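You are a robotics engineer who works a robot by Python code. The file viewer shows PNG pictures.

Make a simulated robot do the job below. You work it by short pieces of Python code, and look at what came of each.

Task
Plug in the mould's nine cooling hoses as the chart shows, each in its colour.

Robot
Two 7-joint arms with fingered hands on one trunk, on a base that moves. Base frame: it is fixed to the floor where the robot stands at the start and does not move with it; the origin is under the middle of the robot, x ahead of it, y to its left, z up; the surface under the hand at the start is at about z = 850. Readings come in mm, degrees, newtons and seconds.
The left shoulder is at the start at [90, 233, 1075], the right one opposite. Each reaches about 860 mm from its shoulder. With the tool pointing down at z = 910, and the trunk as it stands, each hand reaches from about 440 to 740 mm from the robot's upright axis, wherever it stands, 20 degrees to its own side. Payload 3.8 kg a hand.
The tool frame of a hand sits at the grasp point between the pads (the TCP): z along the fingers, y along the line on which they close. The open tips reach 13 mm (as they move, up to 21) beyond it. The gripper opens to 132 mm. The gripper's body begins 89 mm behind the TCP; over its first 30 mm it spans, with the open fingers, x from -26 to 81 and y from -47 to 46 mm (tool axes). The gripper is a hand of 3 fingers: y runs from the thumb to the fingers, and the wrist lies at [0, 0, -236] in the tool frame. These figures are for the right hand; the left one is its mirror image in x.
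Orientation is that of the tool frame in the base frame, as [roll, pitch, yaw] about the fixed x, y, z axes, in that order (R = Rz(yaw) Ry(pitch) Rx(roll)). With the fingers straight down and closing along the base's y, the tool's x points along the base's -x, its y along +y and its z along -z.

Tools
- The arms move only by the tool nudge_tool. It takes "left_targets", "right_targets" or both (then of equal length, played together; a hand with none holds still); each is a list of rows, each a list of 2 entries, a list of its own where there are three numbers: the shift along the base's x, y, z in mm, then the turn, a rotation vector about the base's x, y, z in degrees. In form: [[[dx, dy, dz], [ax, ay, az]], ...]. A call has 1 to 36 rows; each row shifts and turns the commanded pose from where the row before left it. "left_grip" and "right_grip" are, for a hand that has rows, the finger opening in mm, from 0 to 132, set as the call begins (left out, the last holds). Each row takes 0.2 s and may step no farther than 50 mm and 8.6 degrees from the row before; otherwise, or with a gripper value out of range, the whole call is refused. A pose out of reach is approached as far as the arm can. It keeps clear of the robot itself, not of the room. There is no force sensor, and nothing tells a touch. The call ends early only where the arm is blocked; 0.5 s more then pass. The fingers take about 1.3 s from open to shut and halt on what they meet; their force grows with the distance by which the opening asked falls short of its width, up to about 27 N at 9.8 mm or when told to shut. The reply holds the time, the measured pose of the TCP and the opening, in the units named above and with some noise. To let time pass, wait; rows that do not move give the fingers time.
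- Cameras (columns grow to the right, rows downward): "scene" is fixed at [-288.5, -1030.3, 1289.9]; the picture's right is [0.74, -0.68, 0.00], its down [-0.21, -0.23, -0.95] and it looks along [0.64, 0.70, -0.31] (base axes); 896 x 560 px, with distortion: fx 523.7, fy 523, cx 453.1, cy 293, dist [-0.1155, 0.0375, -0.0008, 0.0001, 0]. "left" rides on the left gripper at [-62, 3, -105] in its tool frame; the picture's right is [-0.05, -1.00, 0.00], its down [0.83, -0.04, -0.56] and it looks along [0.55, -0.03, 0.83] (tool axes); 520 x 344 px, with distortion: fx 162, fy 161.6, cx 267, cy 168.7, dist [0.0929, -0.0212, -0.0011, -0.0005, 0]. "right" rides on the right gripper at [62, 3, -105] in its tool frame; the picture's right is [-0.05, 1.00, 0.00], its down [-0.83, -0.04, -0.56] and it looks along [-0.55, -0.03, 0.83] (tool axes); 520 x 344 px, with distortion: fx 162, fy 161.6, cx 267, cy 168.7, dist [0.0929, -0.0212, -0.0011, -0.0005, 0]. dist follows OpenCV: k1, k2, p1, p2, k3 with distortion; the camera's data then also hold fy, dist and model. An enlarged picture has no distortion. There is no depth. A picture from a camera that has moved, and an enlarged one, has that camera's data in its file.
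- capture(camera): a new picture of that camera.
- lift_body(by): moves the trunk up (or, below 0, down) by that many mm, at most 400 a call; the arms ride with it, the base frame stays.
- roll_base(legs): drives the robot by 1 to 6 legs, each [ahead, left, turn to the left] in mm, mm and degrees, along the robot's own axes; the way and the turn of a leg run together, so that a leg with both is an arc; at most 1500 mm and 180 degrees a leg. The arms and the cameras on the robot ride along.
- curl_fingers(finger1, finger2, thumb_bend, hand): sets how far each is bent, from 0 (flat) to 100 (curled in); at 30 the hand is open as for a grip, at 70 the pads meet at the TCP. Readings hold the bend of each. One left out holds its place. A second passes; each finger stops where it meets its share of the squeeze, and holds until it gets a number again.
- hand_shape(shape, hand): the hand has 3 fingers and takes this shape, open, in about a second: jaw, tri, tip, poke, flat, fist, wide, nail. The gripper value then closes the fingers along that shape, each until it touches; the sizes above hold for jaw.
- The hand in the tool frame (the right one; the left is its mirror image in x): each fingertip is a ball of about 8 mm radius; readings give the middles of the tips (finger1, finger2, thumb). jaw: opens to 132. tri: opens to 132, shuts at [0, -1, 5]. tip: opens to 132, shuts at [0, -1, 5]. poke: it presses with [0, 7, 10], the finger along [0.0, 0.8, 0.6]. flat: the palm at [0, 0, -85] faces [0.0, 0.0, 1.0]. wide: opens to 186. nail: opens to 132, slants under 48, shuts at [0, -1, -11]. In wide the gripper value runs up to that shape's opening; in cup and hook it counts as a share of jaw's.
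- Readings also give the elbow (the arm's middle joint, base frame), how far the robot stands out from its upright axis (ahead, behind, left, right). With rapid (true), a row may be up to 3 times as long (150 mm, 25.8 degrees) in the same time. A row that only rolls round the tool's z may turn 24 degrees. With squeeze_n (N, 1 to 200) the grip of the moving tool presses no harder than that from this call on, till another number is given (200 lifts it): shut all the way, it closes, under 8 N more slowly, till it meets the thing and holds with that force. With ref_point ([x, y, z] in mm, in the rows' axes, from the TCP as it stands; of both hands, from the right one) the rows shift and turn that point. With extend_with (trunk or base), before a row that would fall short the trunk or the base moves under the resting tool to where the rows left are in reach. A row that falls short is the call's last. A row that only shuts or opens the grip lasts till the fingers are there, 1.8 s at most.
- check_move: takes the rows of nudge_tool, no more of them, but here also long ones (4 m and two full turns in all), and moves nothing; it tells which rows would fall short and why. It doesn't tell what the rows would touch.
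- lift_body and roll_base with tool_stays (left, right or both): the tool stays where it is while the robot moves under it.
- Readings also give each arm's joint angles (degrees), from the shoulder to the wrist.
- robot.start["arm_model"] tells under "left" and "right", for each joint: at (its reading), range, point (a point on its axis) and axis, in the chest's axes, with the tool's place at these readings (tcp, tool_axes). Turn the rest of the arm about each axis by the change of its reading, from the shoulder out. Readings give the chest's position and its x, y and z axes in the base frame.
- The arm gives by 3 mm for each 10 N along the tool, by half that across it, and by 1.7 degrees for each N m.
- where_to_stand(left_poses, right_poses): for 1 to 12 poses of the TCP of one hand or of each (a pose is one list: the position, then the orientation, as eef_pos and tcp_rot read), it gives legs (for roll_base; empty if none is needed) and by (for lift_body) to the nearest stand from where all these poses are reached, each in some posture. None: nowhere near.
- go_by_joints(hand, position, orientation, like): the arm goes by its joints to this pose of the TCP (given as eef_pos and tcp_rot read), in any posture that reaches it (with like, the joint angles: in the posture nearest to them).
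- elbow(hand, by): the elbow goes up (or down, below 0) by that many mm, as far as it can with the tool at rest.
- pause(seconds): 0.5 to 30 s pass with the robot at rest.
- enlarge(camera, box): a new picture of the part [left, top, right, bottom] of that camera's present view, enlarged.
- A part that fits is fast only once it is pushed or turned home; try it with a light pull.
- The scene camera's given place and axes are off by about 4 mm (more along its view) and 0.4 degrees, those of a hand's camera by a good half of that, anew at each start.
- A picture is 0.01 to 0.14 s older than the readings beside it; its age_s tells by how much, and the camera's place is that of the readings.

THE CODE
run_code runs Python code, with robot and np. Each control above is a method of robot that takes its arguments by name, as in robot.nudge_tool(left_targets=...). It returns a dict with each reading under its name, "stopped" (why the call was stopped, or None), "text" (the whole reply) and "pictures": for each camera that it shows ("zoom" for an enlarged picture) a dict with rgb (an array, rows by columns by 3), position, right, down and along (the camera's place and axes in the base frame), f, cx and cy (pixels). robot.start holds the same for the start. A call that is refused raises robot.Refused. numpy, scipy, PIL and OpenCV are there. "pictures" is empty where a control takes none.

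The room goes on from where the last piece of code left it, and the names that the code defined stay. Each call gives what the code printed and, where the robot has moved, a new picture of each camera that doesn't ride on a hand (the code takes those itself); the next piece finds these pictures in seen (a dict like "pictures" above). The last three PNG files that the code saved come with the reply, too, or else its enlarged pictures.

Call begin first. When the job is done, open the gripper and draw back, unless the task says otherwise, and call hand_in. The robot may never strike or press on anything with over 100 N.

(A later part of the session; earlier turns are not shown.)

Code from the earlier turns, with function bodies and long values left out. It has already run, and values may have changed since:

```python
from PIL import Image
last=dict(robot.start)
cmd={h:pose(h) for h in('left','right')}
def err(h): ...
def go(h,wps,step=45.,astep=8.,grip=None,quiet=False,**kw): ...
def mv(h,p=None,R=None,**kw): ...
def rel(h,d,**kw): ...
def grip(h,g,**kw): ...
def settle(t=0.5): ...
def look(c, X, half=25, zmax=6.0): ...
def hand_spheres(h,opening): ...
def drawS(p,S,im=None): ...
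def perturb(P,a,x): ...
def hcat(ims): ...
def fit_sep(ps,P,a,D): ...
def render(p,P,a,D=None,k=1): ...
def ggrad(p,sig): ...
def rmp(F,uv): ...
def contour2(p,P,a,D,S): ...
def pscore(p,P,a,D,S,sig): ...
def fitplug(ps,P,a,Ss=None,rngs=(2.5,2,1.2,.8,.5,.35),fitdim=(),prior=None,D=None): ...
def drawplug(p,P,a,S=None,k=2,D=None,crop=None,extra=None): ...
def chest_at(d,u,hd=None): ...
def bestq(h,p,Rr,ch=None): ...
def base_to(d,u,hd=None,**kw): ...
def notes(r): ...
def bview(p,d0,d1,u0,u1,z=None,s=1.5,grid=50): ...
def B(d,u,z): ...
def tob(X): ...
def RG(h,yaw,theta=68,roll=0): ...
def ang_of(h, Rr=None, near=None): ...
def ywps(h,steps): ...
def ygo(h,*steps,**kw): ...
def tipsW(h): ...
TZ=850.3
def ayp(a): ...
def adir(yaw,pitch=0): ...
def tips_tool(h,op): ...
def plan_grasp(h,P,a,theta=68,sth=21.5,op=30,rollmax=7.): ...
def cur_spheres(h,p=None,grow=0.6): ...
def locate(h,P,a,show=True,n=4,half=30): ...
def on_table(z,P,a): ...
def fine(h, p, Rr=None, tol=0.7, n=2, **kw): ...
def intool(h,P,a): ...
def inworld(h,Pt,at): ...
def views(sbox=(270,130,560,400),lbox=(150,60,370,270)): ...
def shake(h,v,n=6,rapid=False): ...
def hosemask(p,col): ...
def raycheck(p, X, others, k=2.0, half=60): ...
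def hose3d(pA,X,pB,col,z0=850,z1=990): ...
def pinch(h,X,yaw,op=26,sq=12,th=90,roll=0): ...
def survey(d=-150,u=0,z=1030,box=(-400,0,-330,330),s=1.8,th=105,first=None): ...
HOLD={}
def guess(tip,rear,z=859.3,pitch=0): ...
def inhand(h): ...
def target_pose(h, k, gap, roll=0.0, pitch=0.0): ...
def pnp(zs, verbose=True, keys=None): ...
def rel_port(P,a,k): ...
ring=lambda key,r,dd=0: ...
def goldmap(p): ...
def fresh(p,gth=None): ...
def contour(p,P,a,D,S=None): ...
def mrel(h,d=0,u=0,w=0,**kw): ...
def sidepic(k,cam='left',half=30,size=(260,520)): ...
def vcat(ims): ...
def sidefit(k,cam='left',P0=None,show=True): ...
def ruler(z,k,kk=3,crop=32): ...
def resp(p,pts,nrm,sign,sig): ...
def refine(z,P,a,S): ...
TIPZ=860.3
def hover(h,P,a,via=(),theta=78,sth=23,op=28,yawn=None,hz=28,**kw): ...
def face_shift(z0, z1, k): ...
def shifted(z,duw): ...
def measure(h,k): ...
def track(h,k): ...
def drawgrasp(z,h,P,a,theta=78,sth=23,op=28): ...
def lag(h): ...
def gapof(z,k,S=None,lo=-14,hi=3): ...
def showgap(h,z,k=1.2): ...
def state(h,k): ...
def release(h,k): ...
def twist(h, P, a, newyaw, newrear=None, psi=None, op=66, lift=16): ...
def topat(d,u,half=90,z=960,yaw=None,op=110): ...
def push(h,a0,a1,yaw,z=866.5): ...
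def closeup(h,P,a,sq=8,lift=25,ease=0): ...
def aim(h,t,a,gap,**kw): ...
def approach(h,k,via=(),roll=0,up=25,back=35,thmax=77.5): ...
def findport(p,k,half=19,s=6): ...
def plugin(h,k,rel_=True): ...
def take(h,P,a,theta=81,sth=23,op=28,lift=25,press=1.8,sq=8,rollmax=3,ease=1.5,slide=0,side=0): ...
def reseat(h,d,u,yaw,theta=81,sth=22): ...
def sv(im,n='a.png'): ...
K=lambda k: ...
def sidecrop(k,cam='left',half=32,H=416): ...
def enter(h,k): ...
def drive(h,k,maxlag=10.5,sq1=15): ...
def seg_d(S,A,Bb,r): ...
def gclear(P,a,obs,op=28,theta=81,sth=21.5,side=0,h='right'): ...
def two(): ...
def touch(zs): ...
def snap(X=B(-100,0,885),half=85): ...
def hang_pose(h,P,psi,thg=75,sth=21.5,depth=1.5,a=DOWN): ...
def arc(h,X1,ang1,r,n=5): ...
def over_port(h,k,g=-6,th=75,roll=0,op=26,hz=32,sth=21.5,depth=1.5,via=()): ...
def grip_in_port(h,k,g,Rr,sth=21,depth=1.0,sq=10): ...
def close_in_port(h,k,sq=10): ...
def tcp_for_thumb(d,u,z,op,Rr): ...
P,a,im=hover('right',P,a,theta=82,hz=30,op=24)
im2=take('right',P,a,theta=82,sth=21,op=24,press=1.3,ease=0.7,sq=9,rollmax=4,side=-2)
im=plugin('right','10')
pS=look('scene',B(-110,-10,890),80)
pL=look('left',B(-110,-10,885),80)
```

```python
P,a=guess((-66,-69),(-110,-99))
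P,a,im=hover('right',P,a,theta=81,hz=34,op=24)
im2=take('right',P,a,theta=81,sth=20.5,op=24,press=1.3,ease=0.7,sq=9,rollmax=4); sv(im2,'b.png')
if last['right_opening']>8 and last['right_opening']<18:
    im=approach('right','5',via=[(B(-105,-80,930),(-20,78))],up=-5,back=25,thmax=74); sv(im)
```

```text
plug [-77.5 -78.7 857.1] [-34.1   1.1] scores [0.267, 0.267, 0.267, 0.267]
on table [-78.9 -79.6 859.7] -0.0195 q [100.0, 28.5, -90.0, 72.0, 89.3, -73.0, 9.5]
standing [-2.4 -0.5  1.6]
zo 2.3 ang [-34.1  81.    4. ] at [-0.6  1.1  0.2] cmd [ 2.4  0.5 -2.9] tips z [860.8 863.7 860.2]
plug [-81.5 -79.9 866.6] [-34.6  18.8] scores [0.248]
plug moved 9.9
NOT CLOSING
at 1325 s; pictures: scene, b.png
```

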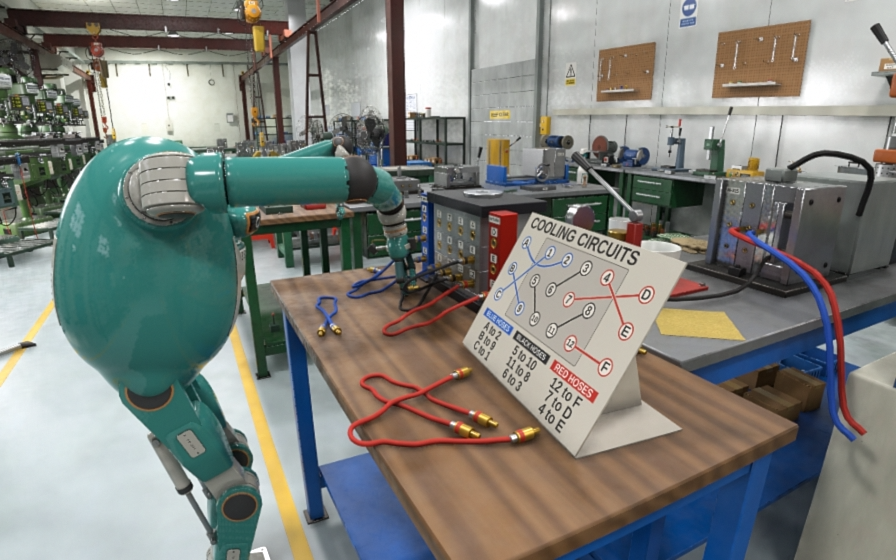

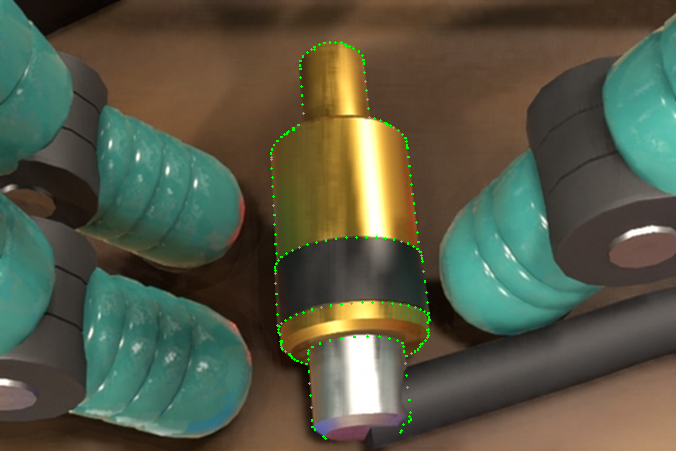

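```python
rel('right',[0,0,14],step=4,quiet=True); settle()
P,a,im,z=locate('right',P,a); P,t=on_table(z,P,a); print(tob(P),t)
im2=take('right',P,a,theta=81,sth=18.3,op=23,press=1.3,ease=0.7,sq=9,rollmax=4); sv(im2,'b.png')
```

```text
plug [-78.4 -81.4 857.4] [-33.2   1. ] scores [0.254, 0.254, 0.254, 0.254]
[-79.8 -82.3 859.7] -0.019930206474707293
standing [-2.7  0.6  1. ]
zo 2.3 ang [-33.2  81.    4. ] at [ 0.8 -0.1 -0.8] cmd [ 2.7 -0.6 -2.3] tips z [859.8 863.  859.2]
plug [-79.  -80.3 858.5] [-33.1   0.7] scores [0.266]
plug moved 1.7
right open 11.7 [[12.2, 13.6, 5.2], [-11.3, 14.7, 5.2], [-0.6, -15.7, 4.4]]
settled 10.8 [[12.2, 13.6, 5.2], [-12.0, 13.9, 5.9], [-0.1, -14.5, 3.9]] [860.4 863.4 861.5]
lifted 8.6 [[12.1, 14.2, 5.9], [-12.6, 13.6, 5.8], [0.9, -13.8, 5.0]]
plug [-77.2 -77.  877.3] [-39.5  -1.8] scores [0.217, 0.216, 0.111]
in hand P [-21.7  -3.5  16.9] theta 80.0 side -6.2 s [36.9 12.7 23.1] rad [14.7 18.4 15. ] lat [19.4 30.3 31. ]
at 1335 s; pictures: scene, b.png
```

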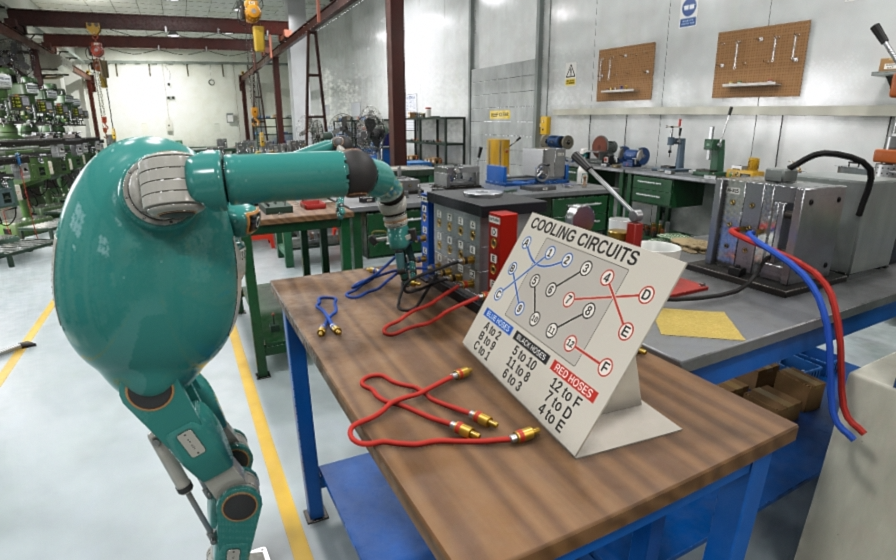

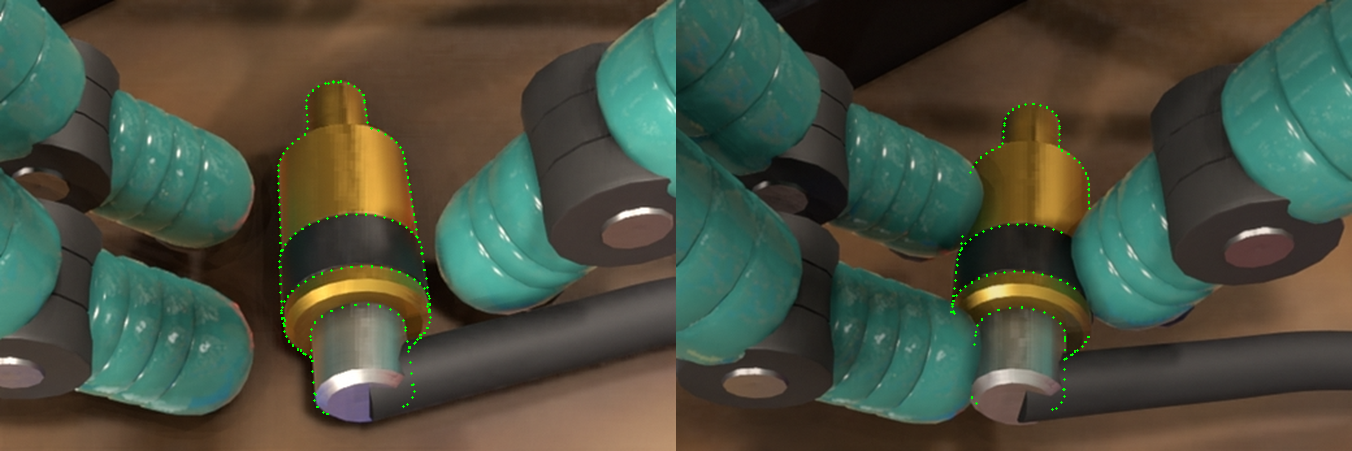

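```python
Pt,at=HOLD['right']; Rr=RG('right',5,80,3); pd_=B(-88,-72,TZ+9.5)-Rr@Pt; T=tips_tool('right',12)@Rr.T+pd_; pd_[2]+=max(0,TIPZ+0.5-T[:,2].min())
e=np.clip(err('right')[0],-3,3)
mv('right',pd_-e+[0,0,8],Rr,step=12,astep=8,quiet=True); mv('right',pd_-e,step=5,quiet=True); print(last['right_opening'])
P,a=inworld('right',*HOLD['right']); grip('right',26,squeeze_n=200); rel('right',[0,0,28],step=10,quiet=True); settle()
P,a,im,z=locate('right',P,a); P,t=on_table(z,P,a); print(tob(P),t)
sv(hcat([im,Image.fromarray(look('right',P,80)['rgb']).rotate(180)]))
```

```text
8.6
right open 23.7 [[12.2, 20.7, 5.9], [-12.1, 20.8, 5.8], [0.2, -21.7, 3.0]]
plug [-86.6 -71.2 857.7] [-0.6  1.3] scores [0.246, 0.246, 0.246, 0.11]
[-88.  -71.2 859.8] -0.015378407004215033
at 1340 s; pictures: scene, a.png
```

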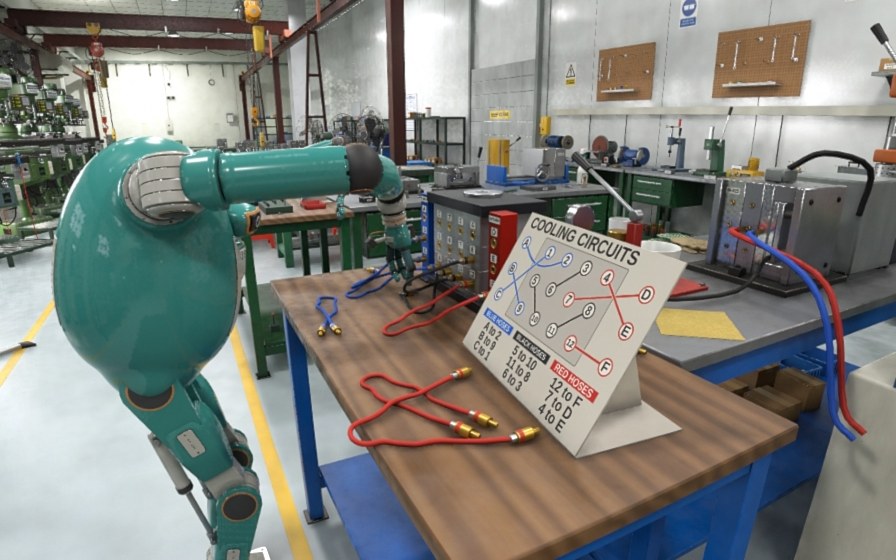

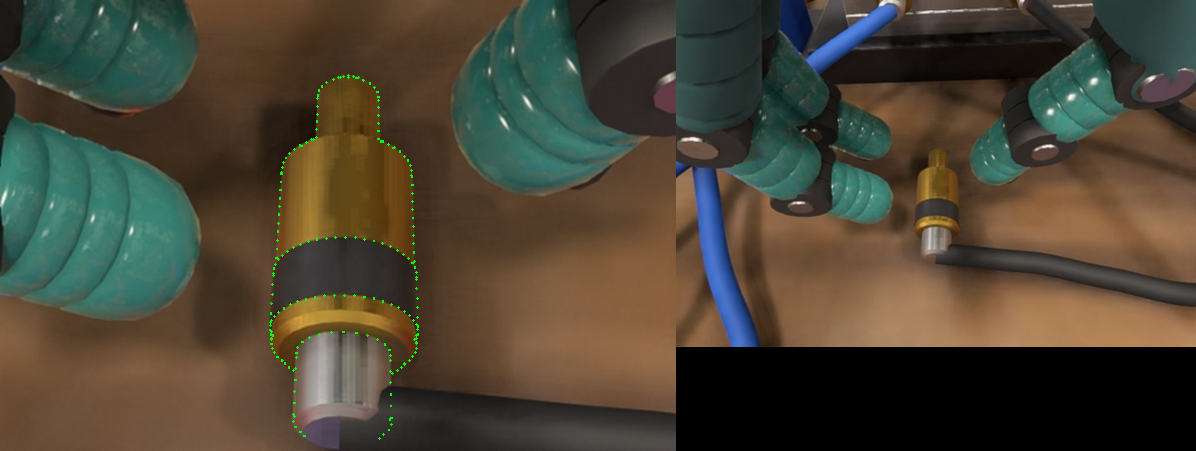

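```python
im2=take('right',P,a,theta=82,sth=21,op=24,press=1.3,ease=0.7,sq=9,rollmax=4); sv(im2,'b.png')
if 9.5<last['right_opening']<18:
    im=approach('right','5',via=[(B(-110,-78,930),(0,78))],up=-5,back=25,thmax=75); sv(im)
```

```text
standing [-2.1  0.5  2.6]
zo 2.1 ang [-0.6 82.   4. ] at [ 1.1 -0.9  0.4] cmd [ 2.1 -0.5 -3.9] tips z [859.8 863.  860.6]
plug [-89.1 -72.  857.4] [-0.5  0.6] scores [0.225]
plug moved 3.0
right open 12.2 [[11.4, 13.0, 4.7], [-11.7, 13.2, 5.2], [0.5, -15.8, 3.7]]
settled 12.3 [[11.4, 13.0, 4.7], [-11.7, 13.2, 5.2], [0.5, -15.8, 3.7]] [859.8 862.6 860.4]
lifted 12.2 [[11.4, 13.0, 4.7], [-11.7, 13.2, 5.2], [0.5, -15.8, 3.7]]
plug [-87.4 -67.8 878.9] [-6.4 -1.8] scores [0.227, 0.226, 0.226]
in hand P [-20.3  -4.1  12.1] theta 80.8 side -6.1 s [34.1 11.3 20.5] rad [13.7 17.  14.8] lat [ 8.9 18.3 19.1]
q [104.8, 30.8, -85.6, 69.1, 90.6, -75.3, -35.2] 12.2 pitch 5.0
tip [-29.6  -0.2   2.1] ang [-0.1  4.3] port off [-0.8 -0.7] score 0.278 theta 80.3 s [33.7 11.  20.2]
tip [-19.    0.   -1.2] ang [0.4 5.7] port off [-0.1  0.1] score 0.272 theta 80.8 s [32.8 10.1 19.4]
at 1352 s; pictures: scene, b.png, a.png
```

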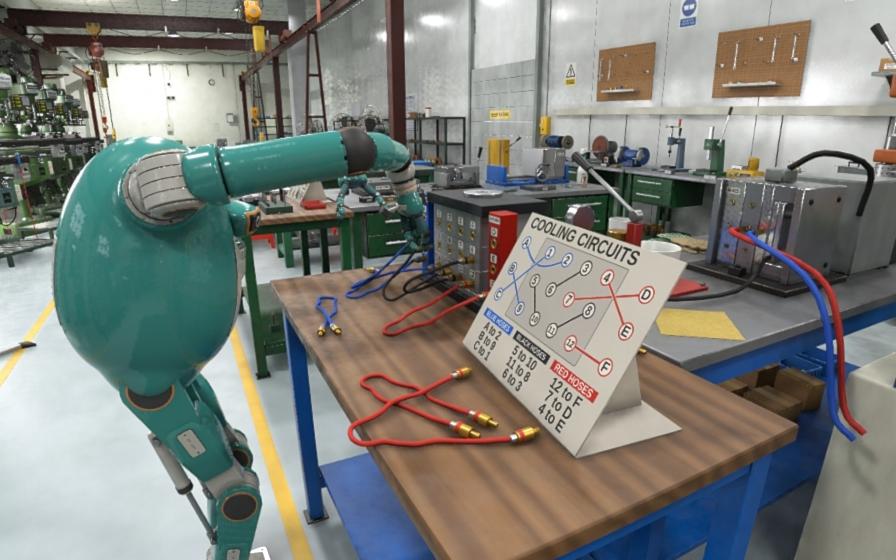

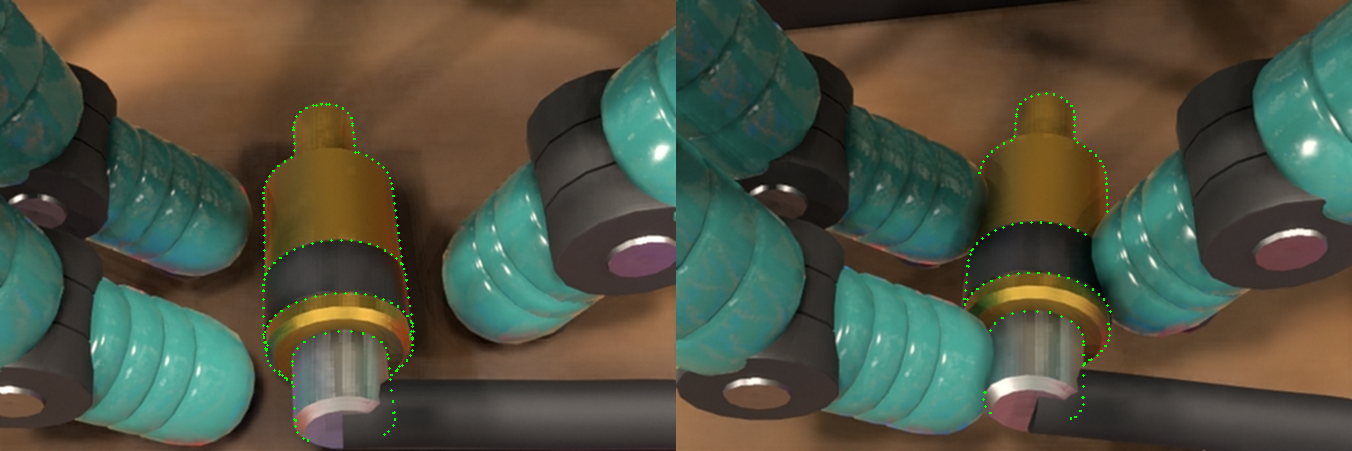

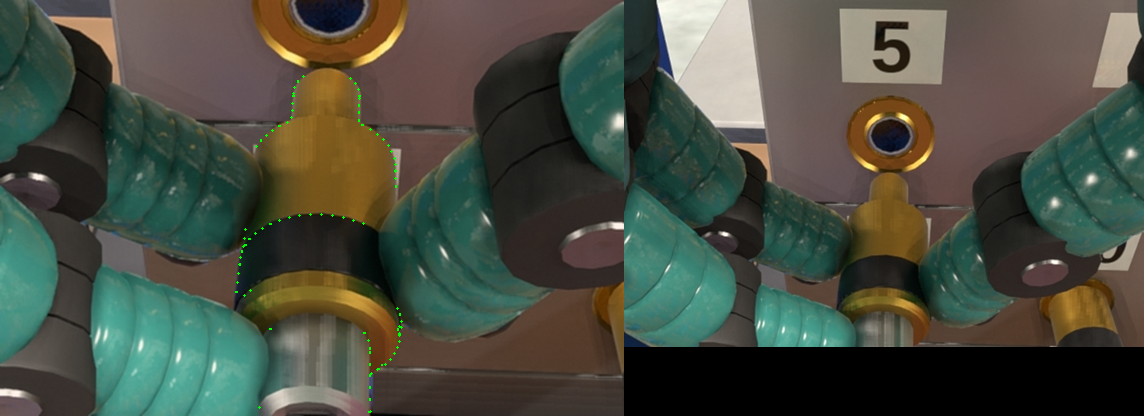

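```python
im=plugin('right','5'); sv(im)
```

```text
track tip [-3.4 -0.3 -0.8] ang [0.2 5.7] match 0.98
track tip [ 5.6 -0.9 -0.6] ang [0.4 5.6] match 0.94
  gap -2.2 tilt [-1.3 28. ] 0.135 lag [ 1.4  1.1 -0.6] open 12.2
right open 11.9 [[12.2, 12.6, 5.1], [-11.8, 12.0, 4.9], [0.2, -14.7, 3.2]]
track tip [ 8.6 -0.1  0.7] ang [0.3 5.5] match 0.93
  gap -5.0 tilt [0.2 2.6] 0.226 lag [1.1 0.9 1.6] open 11.7
track tip [10.1 -0.4  1.9] ang [0.3 5.3] match 0.89
  gap -4.5 tilt [-1.1  3.4] 0.215 lag [2.2 1.1 0.9] open 11.7
track tip [10.5 -0.3  2.3] ang [0.4 5.2] match 0.84
  gap -3.9 tilt [-1.1  2.8] 0.23 lag [3.7 1.3 0.5] open 11.7
track tip [10.5 -0.9  2.4] ang [0.3 5.2] match 0.81
  gap -4.0 tilt [-1.7  3.1] 0.24 lag [4.3 1.  1.5] open 11.7
track tip [11.8 -1.1  2.6] ang [0.4 5.1] match 0.77
  gap -3.1 tilt [-1.3 -0.8] 0.255 lag [ 5.7  2.2 -0.5] open 11.9
right open 11.7 [[11.2, 12.8, 5.1], [-11.9, 11.0, 4.9], [0.7, -14.0, 2.9]]
track tip [15.3 -0.6  3. ] ang [0.5 5.2] match 0.59
  gap 0.3 tilt [-1.3 -1.2] 0.263 lag [ 3.5  1.3 -0.5] open 11.8
track tip [15.5 -0.6  3.1] ang [0.6 5.2] match 0.59
  gap 0.4 tilt [-1.  -1.4] 0.262 lag [ 5.3  1.5 -0.7] open 11.8
track tip [14.7  1.1  3.8] ang [0.5 5.9] match 0.66
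  gap 1.0 tilt [ 1.5 -1.5] 0.232 lag [-2.2  2.  -1.2] open 11.2
pull: moved [-1.3 -0.7  0.4]
right open 27.5 [[12.5, 21.9, 5.3], [-11.9, 22.6, 4.5], [-0.3, -23.4, 4.6]]
SEATED gap 1.1 [ 0.5 -1.4] 0.222 match 0.88
at 1364 s; pictures: scene, a.png
```

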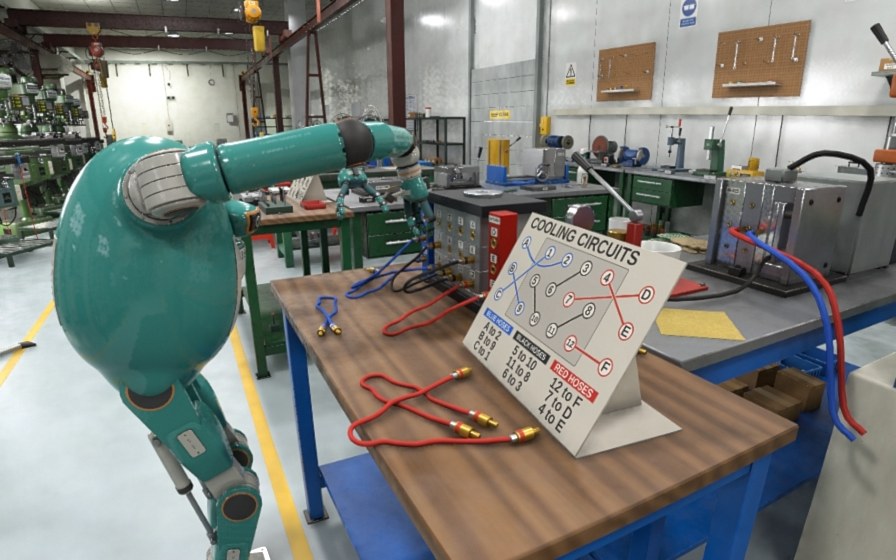

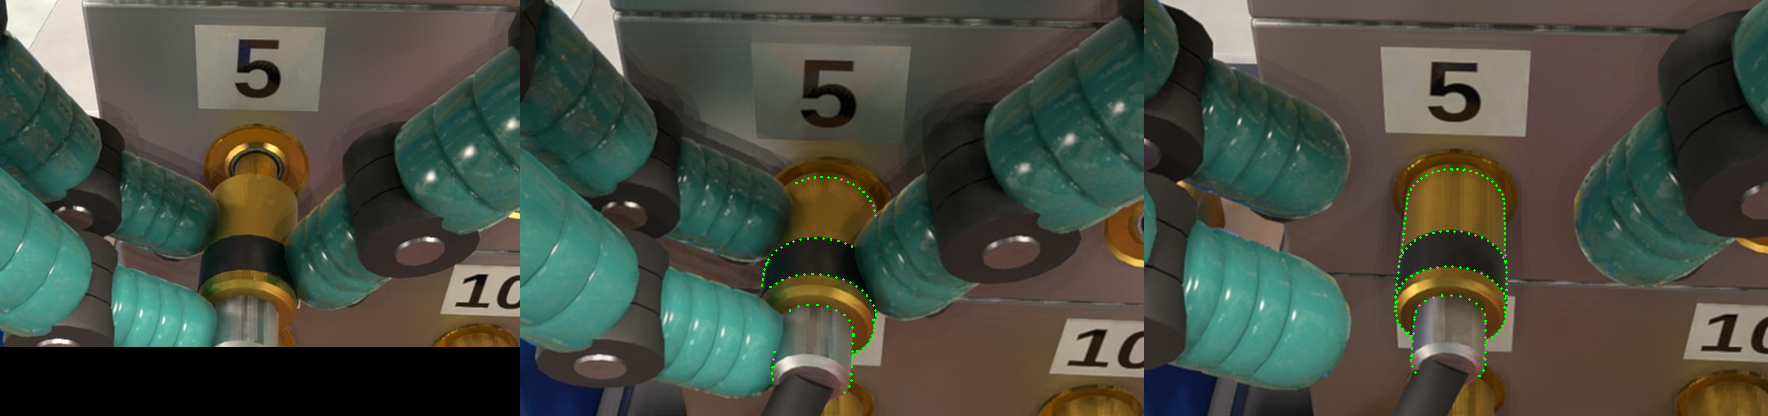

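```python
ygo('right',(B(-120,-70,1080),(0,80)),(B(-220,150,1080),(-10,90)),quiet=True)
z=look('left',B(-50,-50,945),60); sv(Image.fromarray(z['rgb']).rotate(180).resize((840,560),Image.BICUBIC),'b.png')
p=survey(-290,430,1040,box=(-460,-100,170,720),s=2.0)
```

```text
right open 123.1 [[11.6, 69.6, 4.6], [-12.0, 71.2, 4.4], [-0.8, -72.1, 3.8]]
at 1370 s; pictures: scene, b.png, a.png
```

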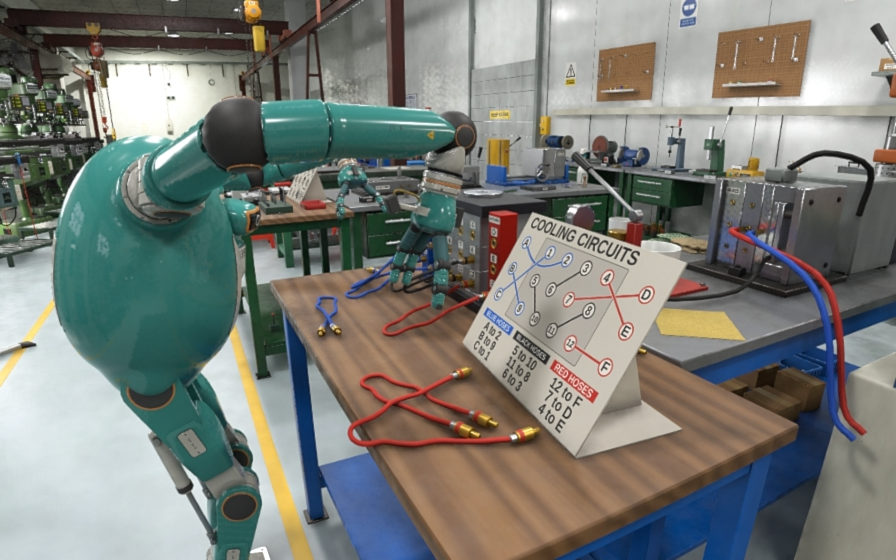

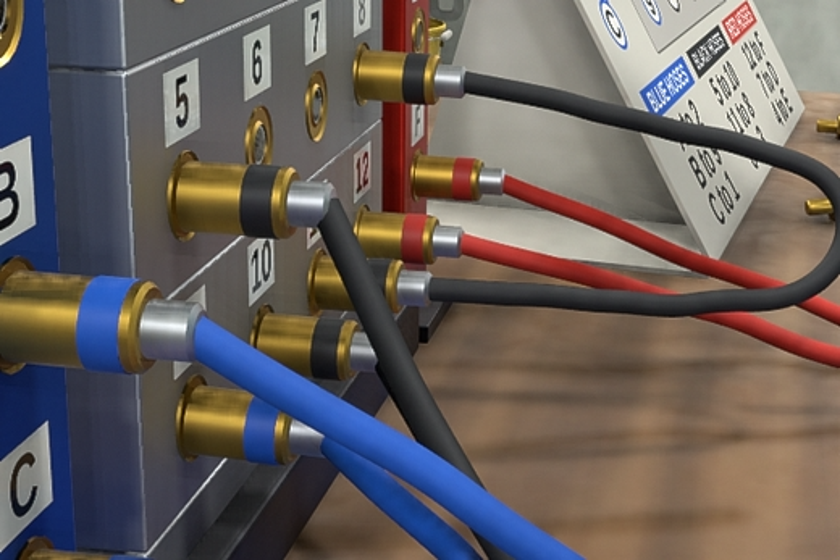

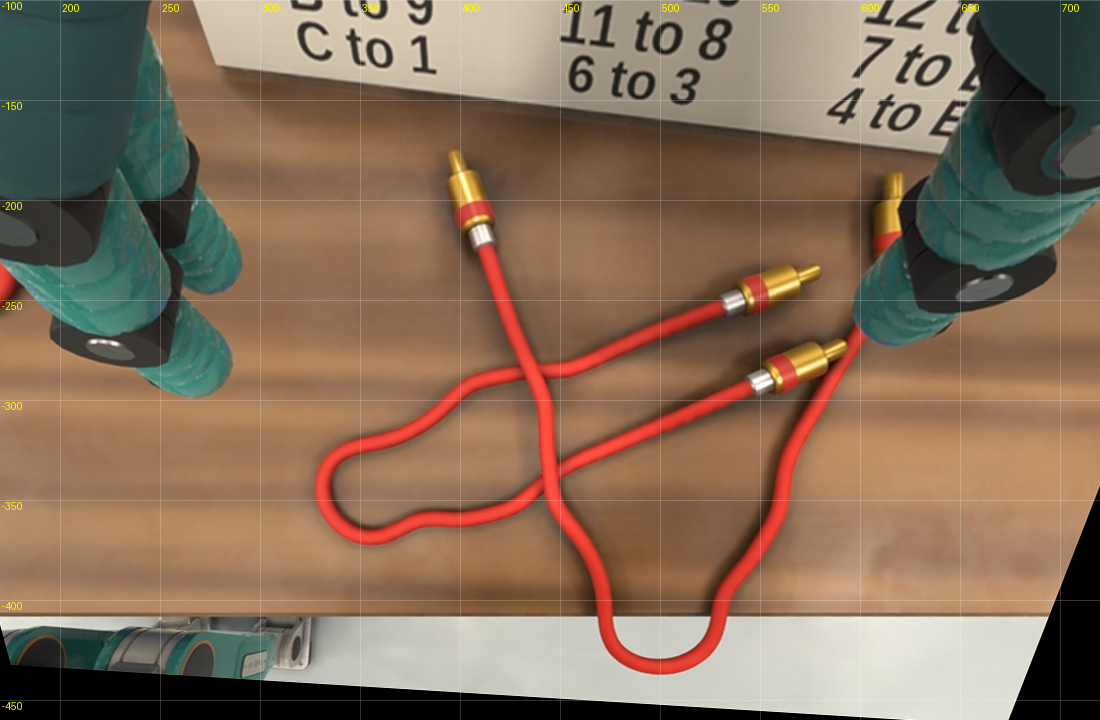

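```python
ygo('left',(B(-200,-350,1080),(-70,55,0)),(B(-290,-340,1090),(-50,65,0)),quiet=True,grip=60)
ygo('right',(B(-290,200,1050),(10,90)),quiet=True,grip=26)
base_to(-730,200)
ang=(90,90,2); Rr=RG('right',*ang); p0=tcp_for_thumb(-421,500,848,26,Rr); print(tob(p0))
okk=ygo('right',(p0+[0,0,110],(60,90)),(p0+[0,0,45],ang),grip=26,squeeze_n=200); settle()
z=look('right',B(-425,500,855),45)
S=hand_spheres('right',26)[[0,12,24]]
sv(hcat([drawS(z,np.c_[p0+S[:,:3]@Rr.T,S[:,3]]).rotate(180),bview(z,-470,-370,440,560,z=854.3,s=3.5,grid=10),bview(z,-470,-370,440,560,z=850.3,s=3.5,grid=10)]))
```

```text
base [-732.9  199.3] -15.4 [417.0, 280.0, 610.0, 593.0]
[-441.9  500.   852.5]
right [  31.3 -450.4  897.4] [ 177.8   -0.2 -105. ] e [-0.6 -2.3 -0.1] [-0.1  0.2 -0.1] open 25.2 q [85.5, 93.7, -89.7, 138.1, 87.2, -69.2, -117.6]
at 1381 s; pictures: scene, a.png
```

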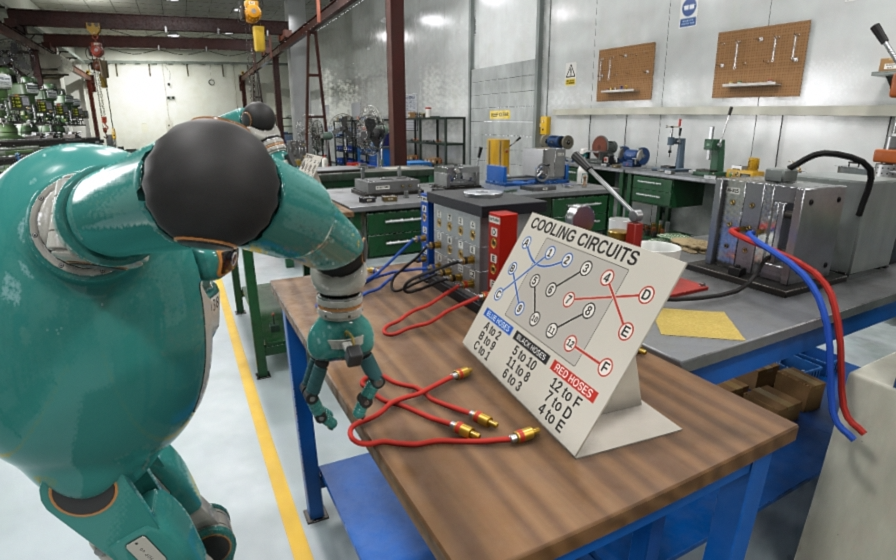

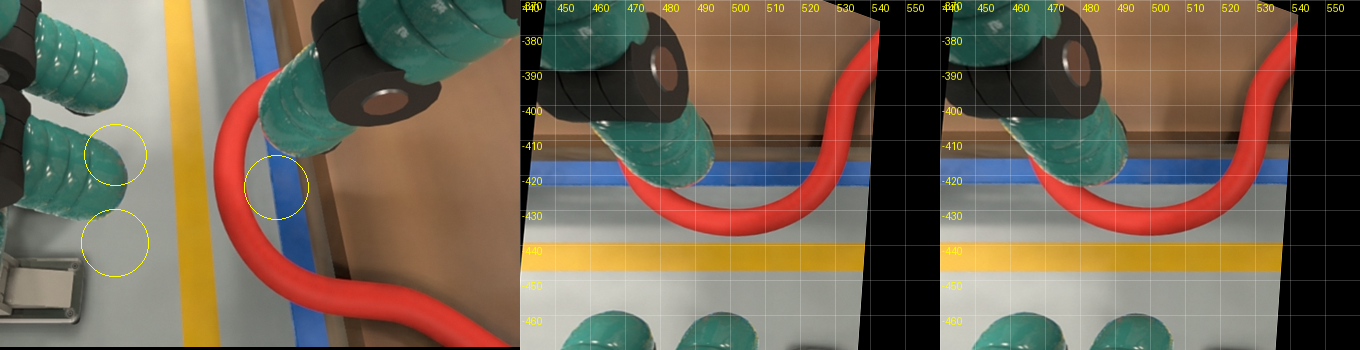

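```python
e=np.clip(err('right')[0],-3,3)
pa=tcp_for_thumb(-416,500,864,26,Rr); pb=tcp_for_thumb(-424,500,857,26,Rr); pc=tcp_for_thumb(-426,500,845,26,Rr)
go('right',[(pa-e,Rr),(pb-e,Rr),(pc-e,Rr)],step=5,quiet=True); print(tob(tipsW('right')[2]),err('right')[0])
z1=look('right',B(-440,500,855),45)
grip('right',0,squeeze_n=10); settle()
z2=look('right',B(-440,500,855),45)
ygo('right',(cmd['right'][0]+[0,0,40],None),(B(-410,500,960),(85,90)),step=10,quiet=True,fm=-5)
ims=[]; snap(B(-330,500,920),130)
sv(hcat([Image.fromarray(z['rgb']).rotate(180) for z in (z1,z2)]+ims))
```

```text
[-426.8  499.   844.2] [-1.1 -1.3 -1. ]
right open 0.2 [[11.4, 6.6, 7.3], [-12.0, 5.4, 7.3], [0.5, -5.4, 5.5]]
at 1389 s; pictures: scene, a.png
```

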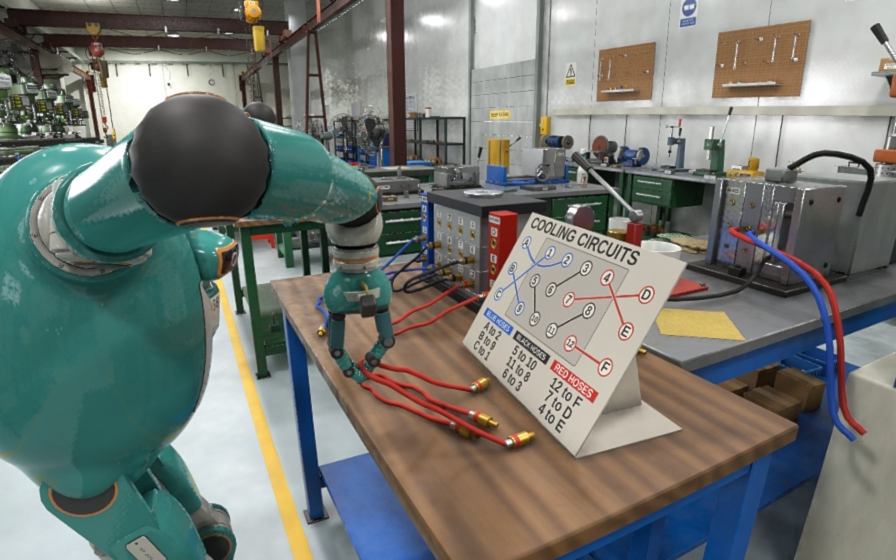

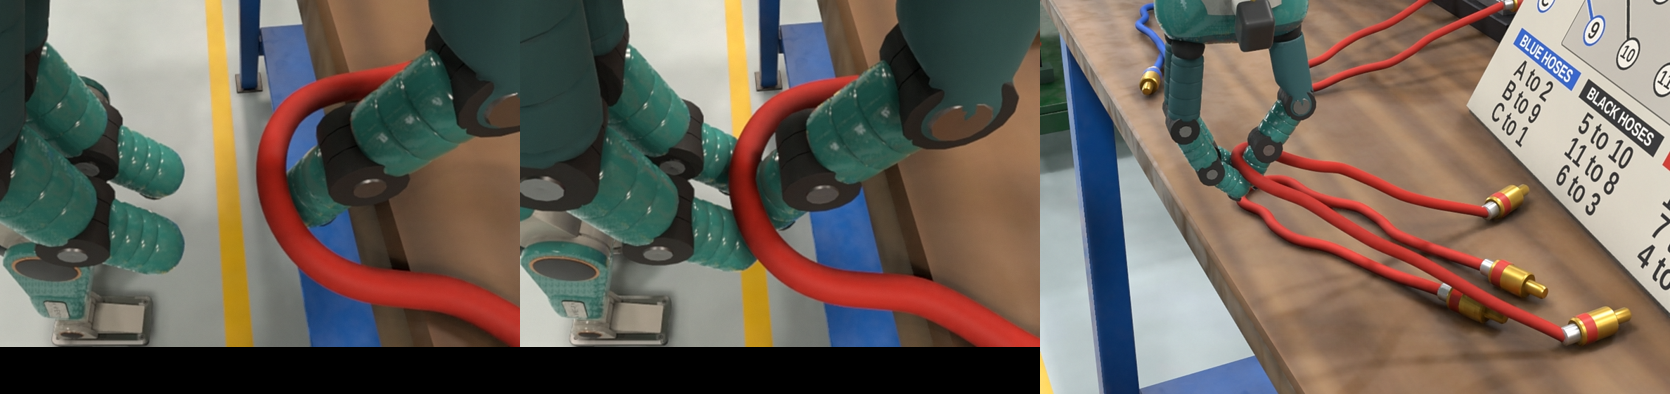

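```python
okk=ygo('right',(B(-370,505,1030),(85,90,-5)),(B(-315,515,1095),(85,90,-12)),(B(-270,520,1150),(85,90,-18)),(B(-270,510,1205),(85,90,-22)),step=12); settle(1.5)
sv(hcat([Image.fromarray(look('scene',B(-270,510,1020),200)['rgb']),Image.fromarray(look('left',B(-270,510,1000),180)['rgb']).rotate(180)]))
```

```text
right [ 193.5 -503.7 1205.3] [-158.2    0.  -109.8] e [-1.9 -1.7  0.3] [0.1 0.2 0.1] open 0.2 q [113.7, 88.0, -69.5, 107.1, 101.1, -94.5, -129.3]
at 1399 s; pictures: scene, a.png
```

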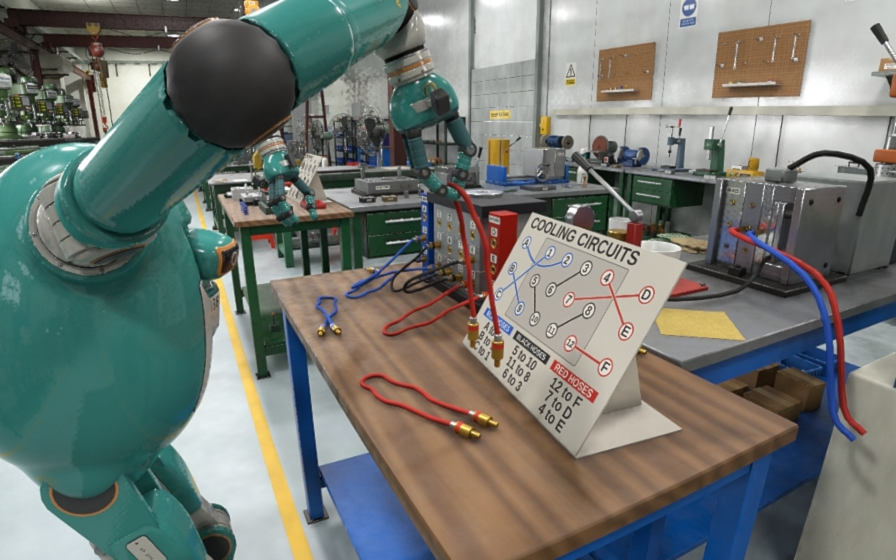

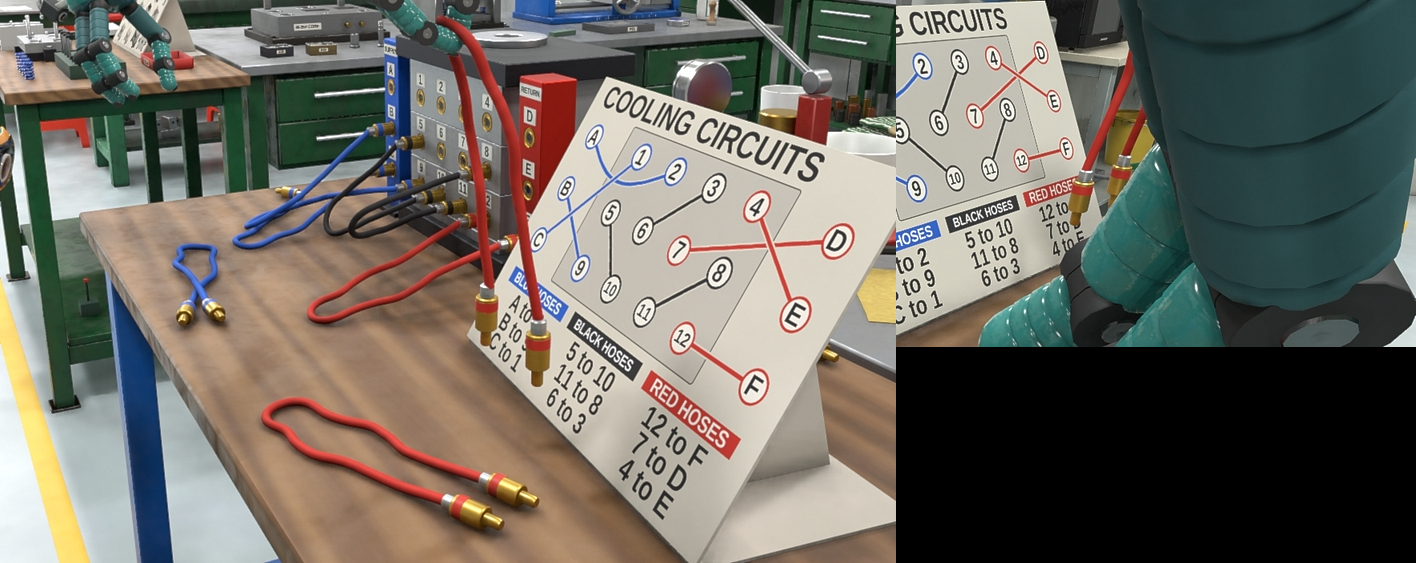

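```python
ygo('right',(B(-330,440,1205),None),step=10,quiet=True)
base_to(-700,30)
ygo('left',(B(-200,-330,1080),(-70,55,0)),(B(-125,-345,1045),(-85,50,0)),quiet=True,grip=125)
ygo('right',(B(-200,250,1190),(90,90,-15)),step=8,astep=3); settle(3)
pS=look('scene',B(-170,250,950),130); pL=look('left',B(-170,250,940),130)
sv(hcat([Image.fromarray(pS['rgb']),Image.fromarray(pL['rgb']).rotate(180).resize((840,560))]))
```

```text
base [-701.4   30.5] -14.6 [440.0, 280.0, 611.0, 551.0]
NOTE ['left hand out of reach, approached as far as the arm can: row 7 (row 7: joint 7 at its end (1 is at the shoulder); short by 4.0 mm and 1.0 degrees)']
right [ 330.6 -268.  1190.7] [-164.8    0.3 -104.7] e [0.7 0.8 0.7] [ 0.2 -0.3  0.2] open 0.2 q [115.2, 71.0, -71.9, 95.1, 102.7, -96.3, -128.7]
at 1417 s; pictures: scene, a.png
```

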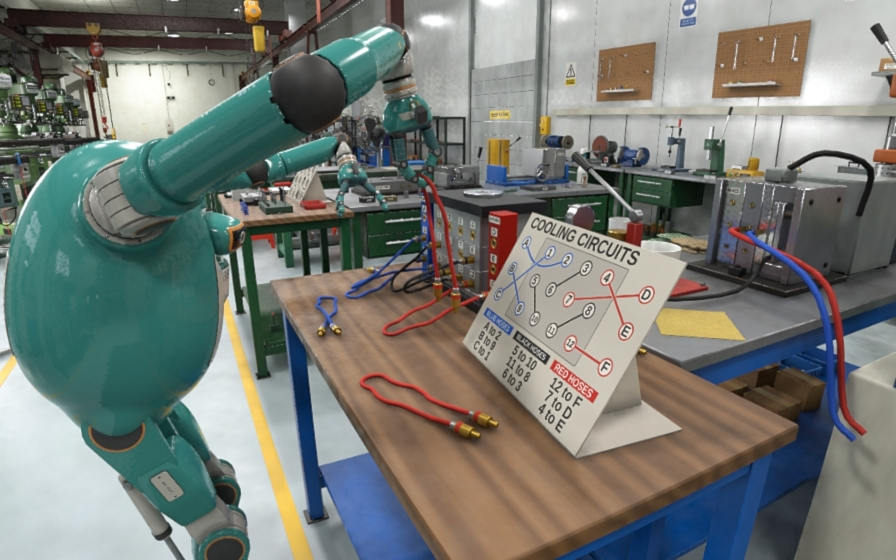

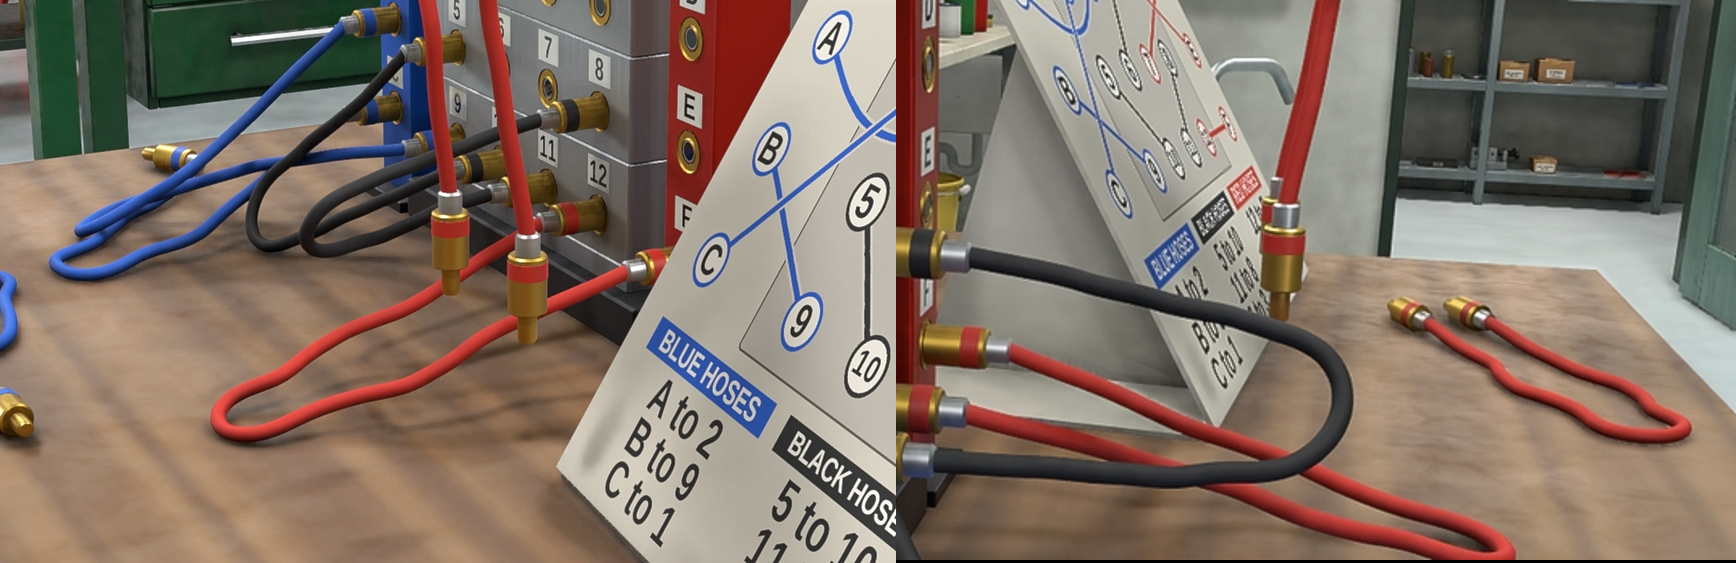

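```python
ims=[]
ygo('right',(B(-188,255,1133),None),(B(-225,255,1118),None),(B(-275,255,1085),(90,90,-8)),step=8,quiet=True); snap(B(-230,250,920),130)
ygo('right',(B(-345,255,1030),(90,90,0)),(B(-392,255,965),(90,90,5)),step=10,quiet=True); snap(B(-250,250,920),130)
print(last['right_joint angles'])
okk=ygo('right',(B(-420,255,910),(90,90,10)),(B(-428,255,876),(90,90,12)),step=8); snap(B(-280,250,900),130)
sv(hcat(ims))
```

```text
[93.0, 82.3, -79.2, 134.7, 101.1, -80.4, -108.6]
right [ 109.3 -216.7  876. ] [ 168.2    0.  -104.8] e [ 1.  -1.8  0. ] [-0.1 -0.2  0.1] open 0.2 q [82.3, 76.6, -86.5, 133.7, 91.8, -74.5, -107.0]
at 1432 s; pictures: scene, a.png
```

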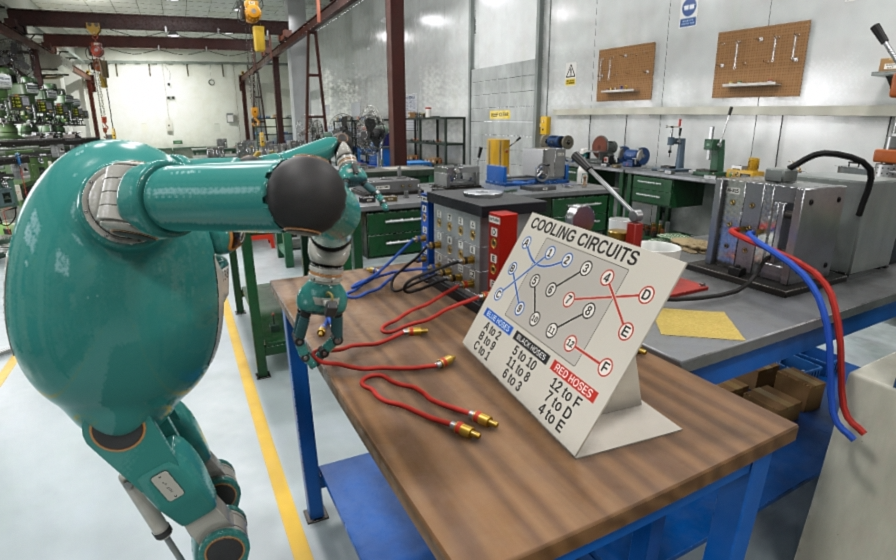

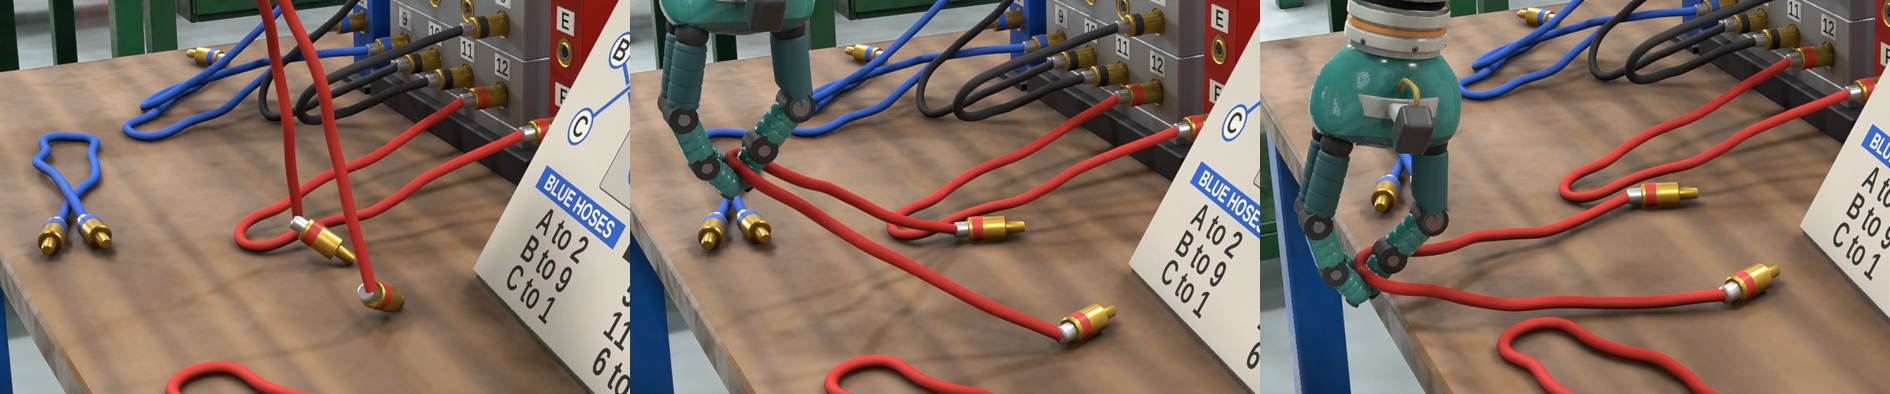

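```python
grip('right',30,squeeze_n=200); settle(); rel('right',[0,0,14],quiet=True,step=4); rel('right',[0,0,70],quiet=True,step=12)
ygo('right',(B(-300,270,1010),(20,95)),quiet=True)
ygo('left',(B(-160,-330,1050),(-72,50,0)),quiet=True)
base_to(-655,0)
p=topat(-230,280,half=130,yaw=0,z=1010)
```

```text
right open 31.7 [[12.5, 22.9, 5.2], [-11.9, 23.4, 5.3], [0.0, -24.2, 4.2]]
base [-652.6    0.2] -15.1 [622.0, 280.0, 578.0, 548.0]
right open 110.5 [[11.1, 62.8, 5.0], [-11.7, 62.9, 6.0], [-0.4, -63.7, 4.5]]
at 1443 s; pictures: scene, a.png
```

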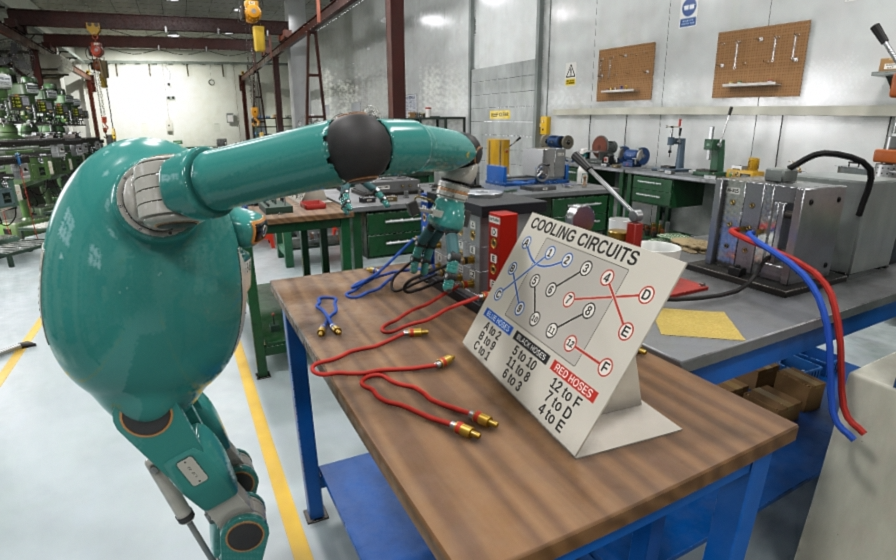

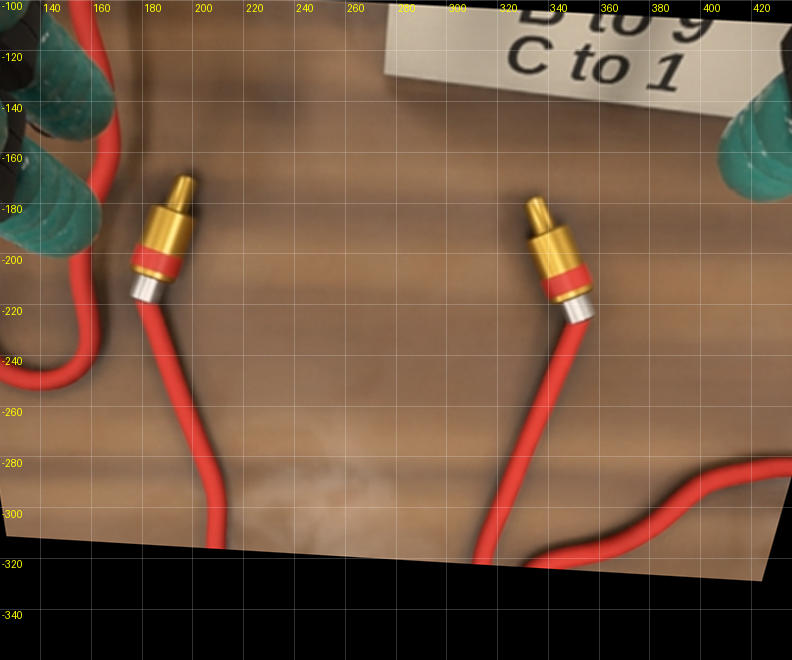

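```python
ygo('right',(B(-140,205,930),(0,90)),grip=6,squeeze_n=200,quiet=True)
ygo('right',(B(-140,200,878),None),(B(-140,152,878),None),step=6,quiet=True)
ygo('right',(B(-140,170,878),None),(B(-140,185,950),None),step=10,quiet=True)
p=topat(-210,200,half=100,yaw=0,z=985)
```

```text
right open 109.5 [[12.5, 62.9, 4.8], [-11.6, 61.8, 6.0], [0.3, -64.0, 3.6]]
at 1454 s; pictures: scene, a.png
```

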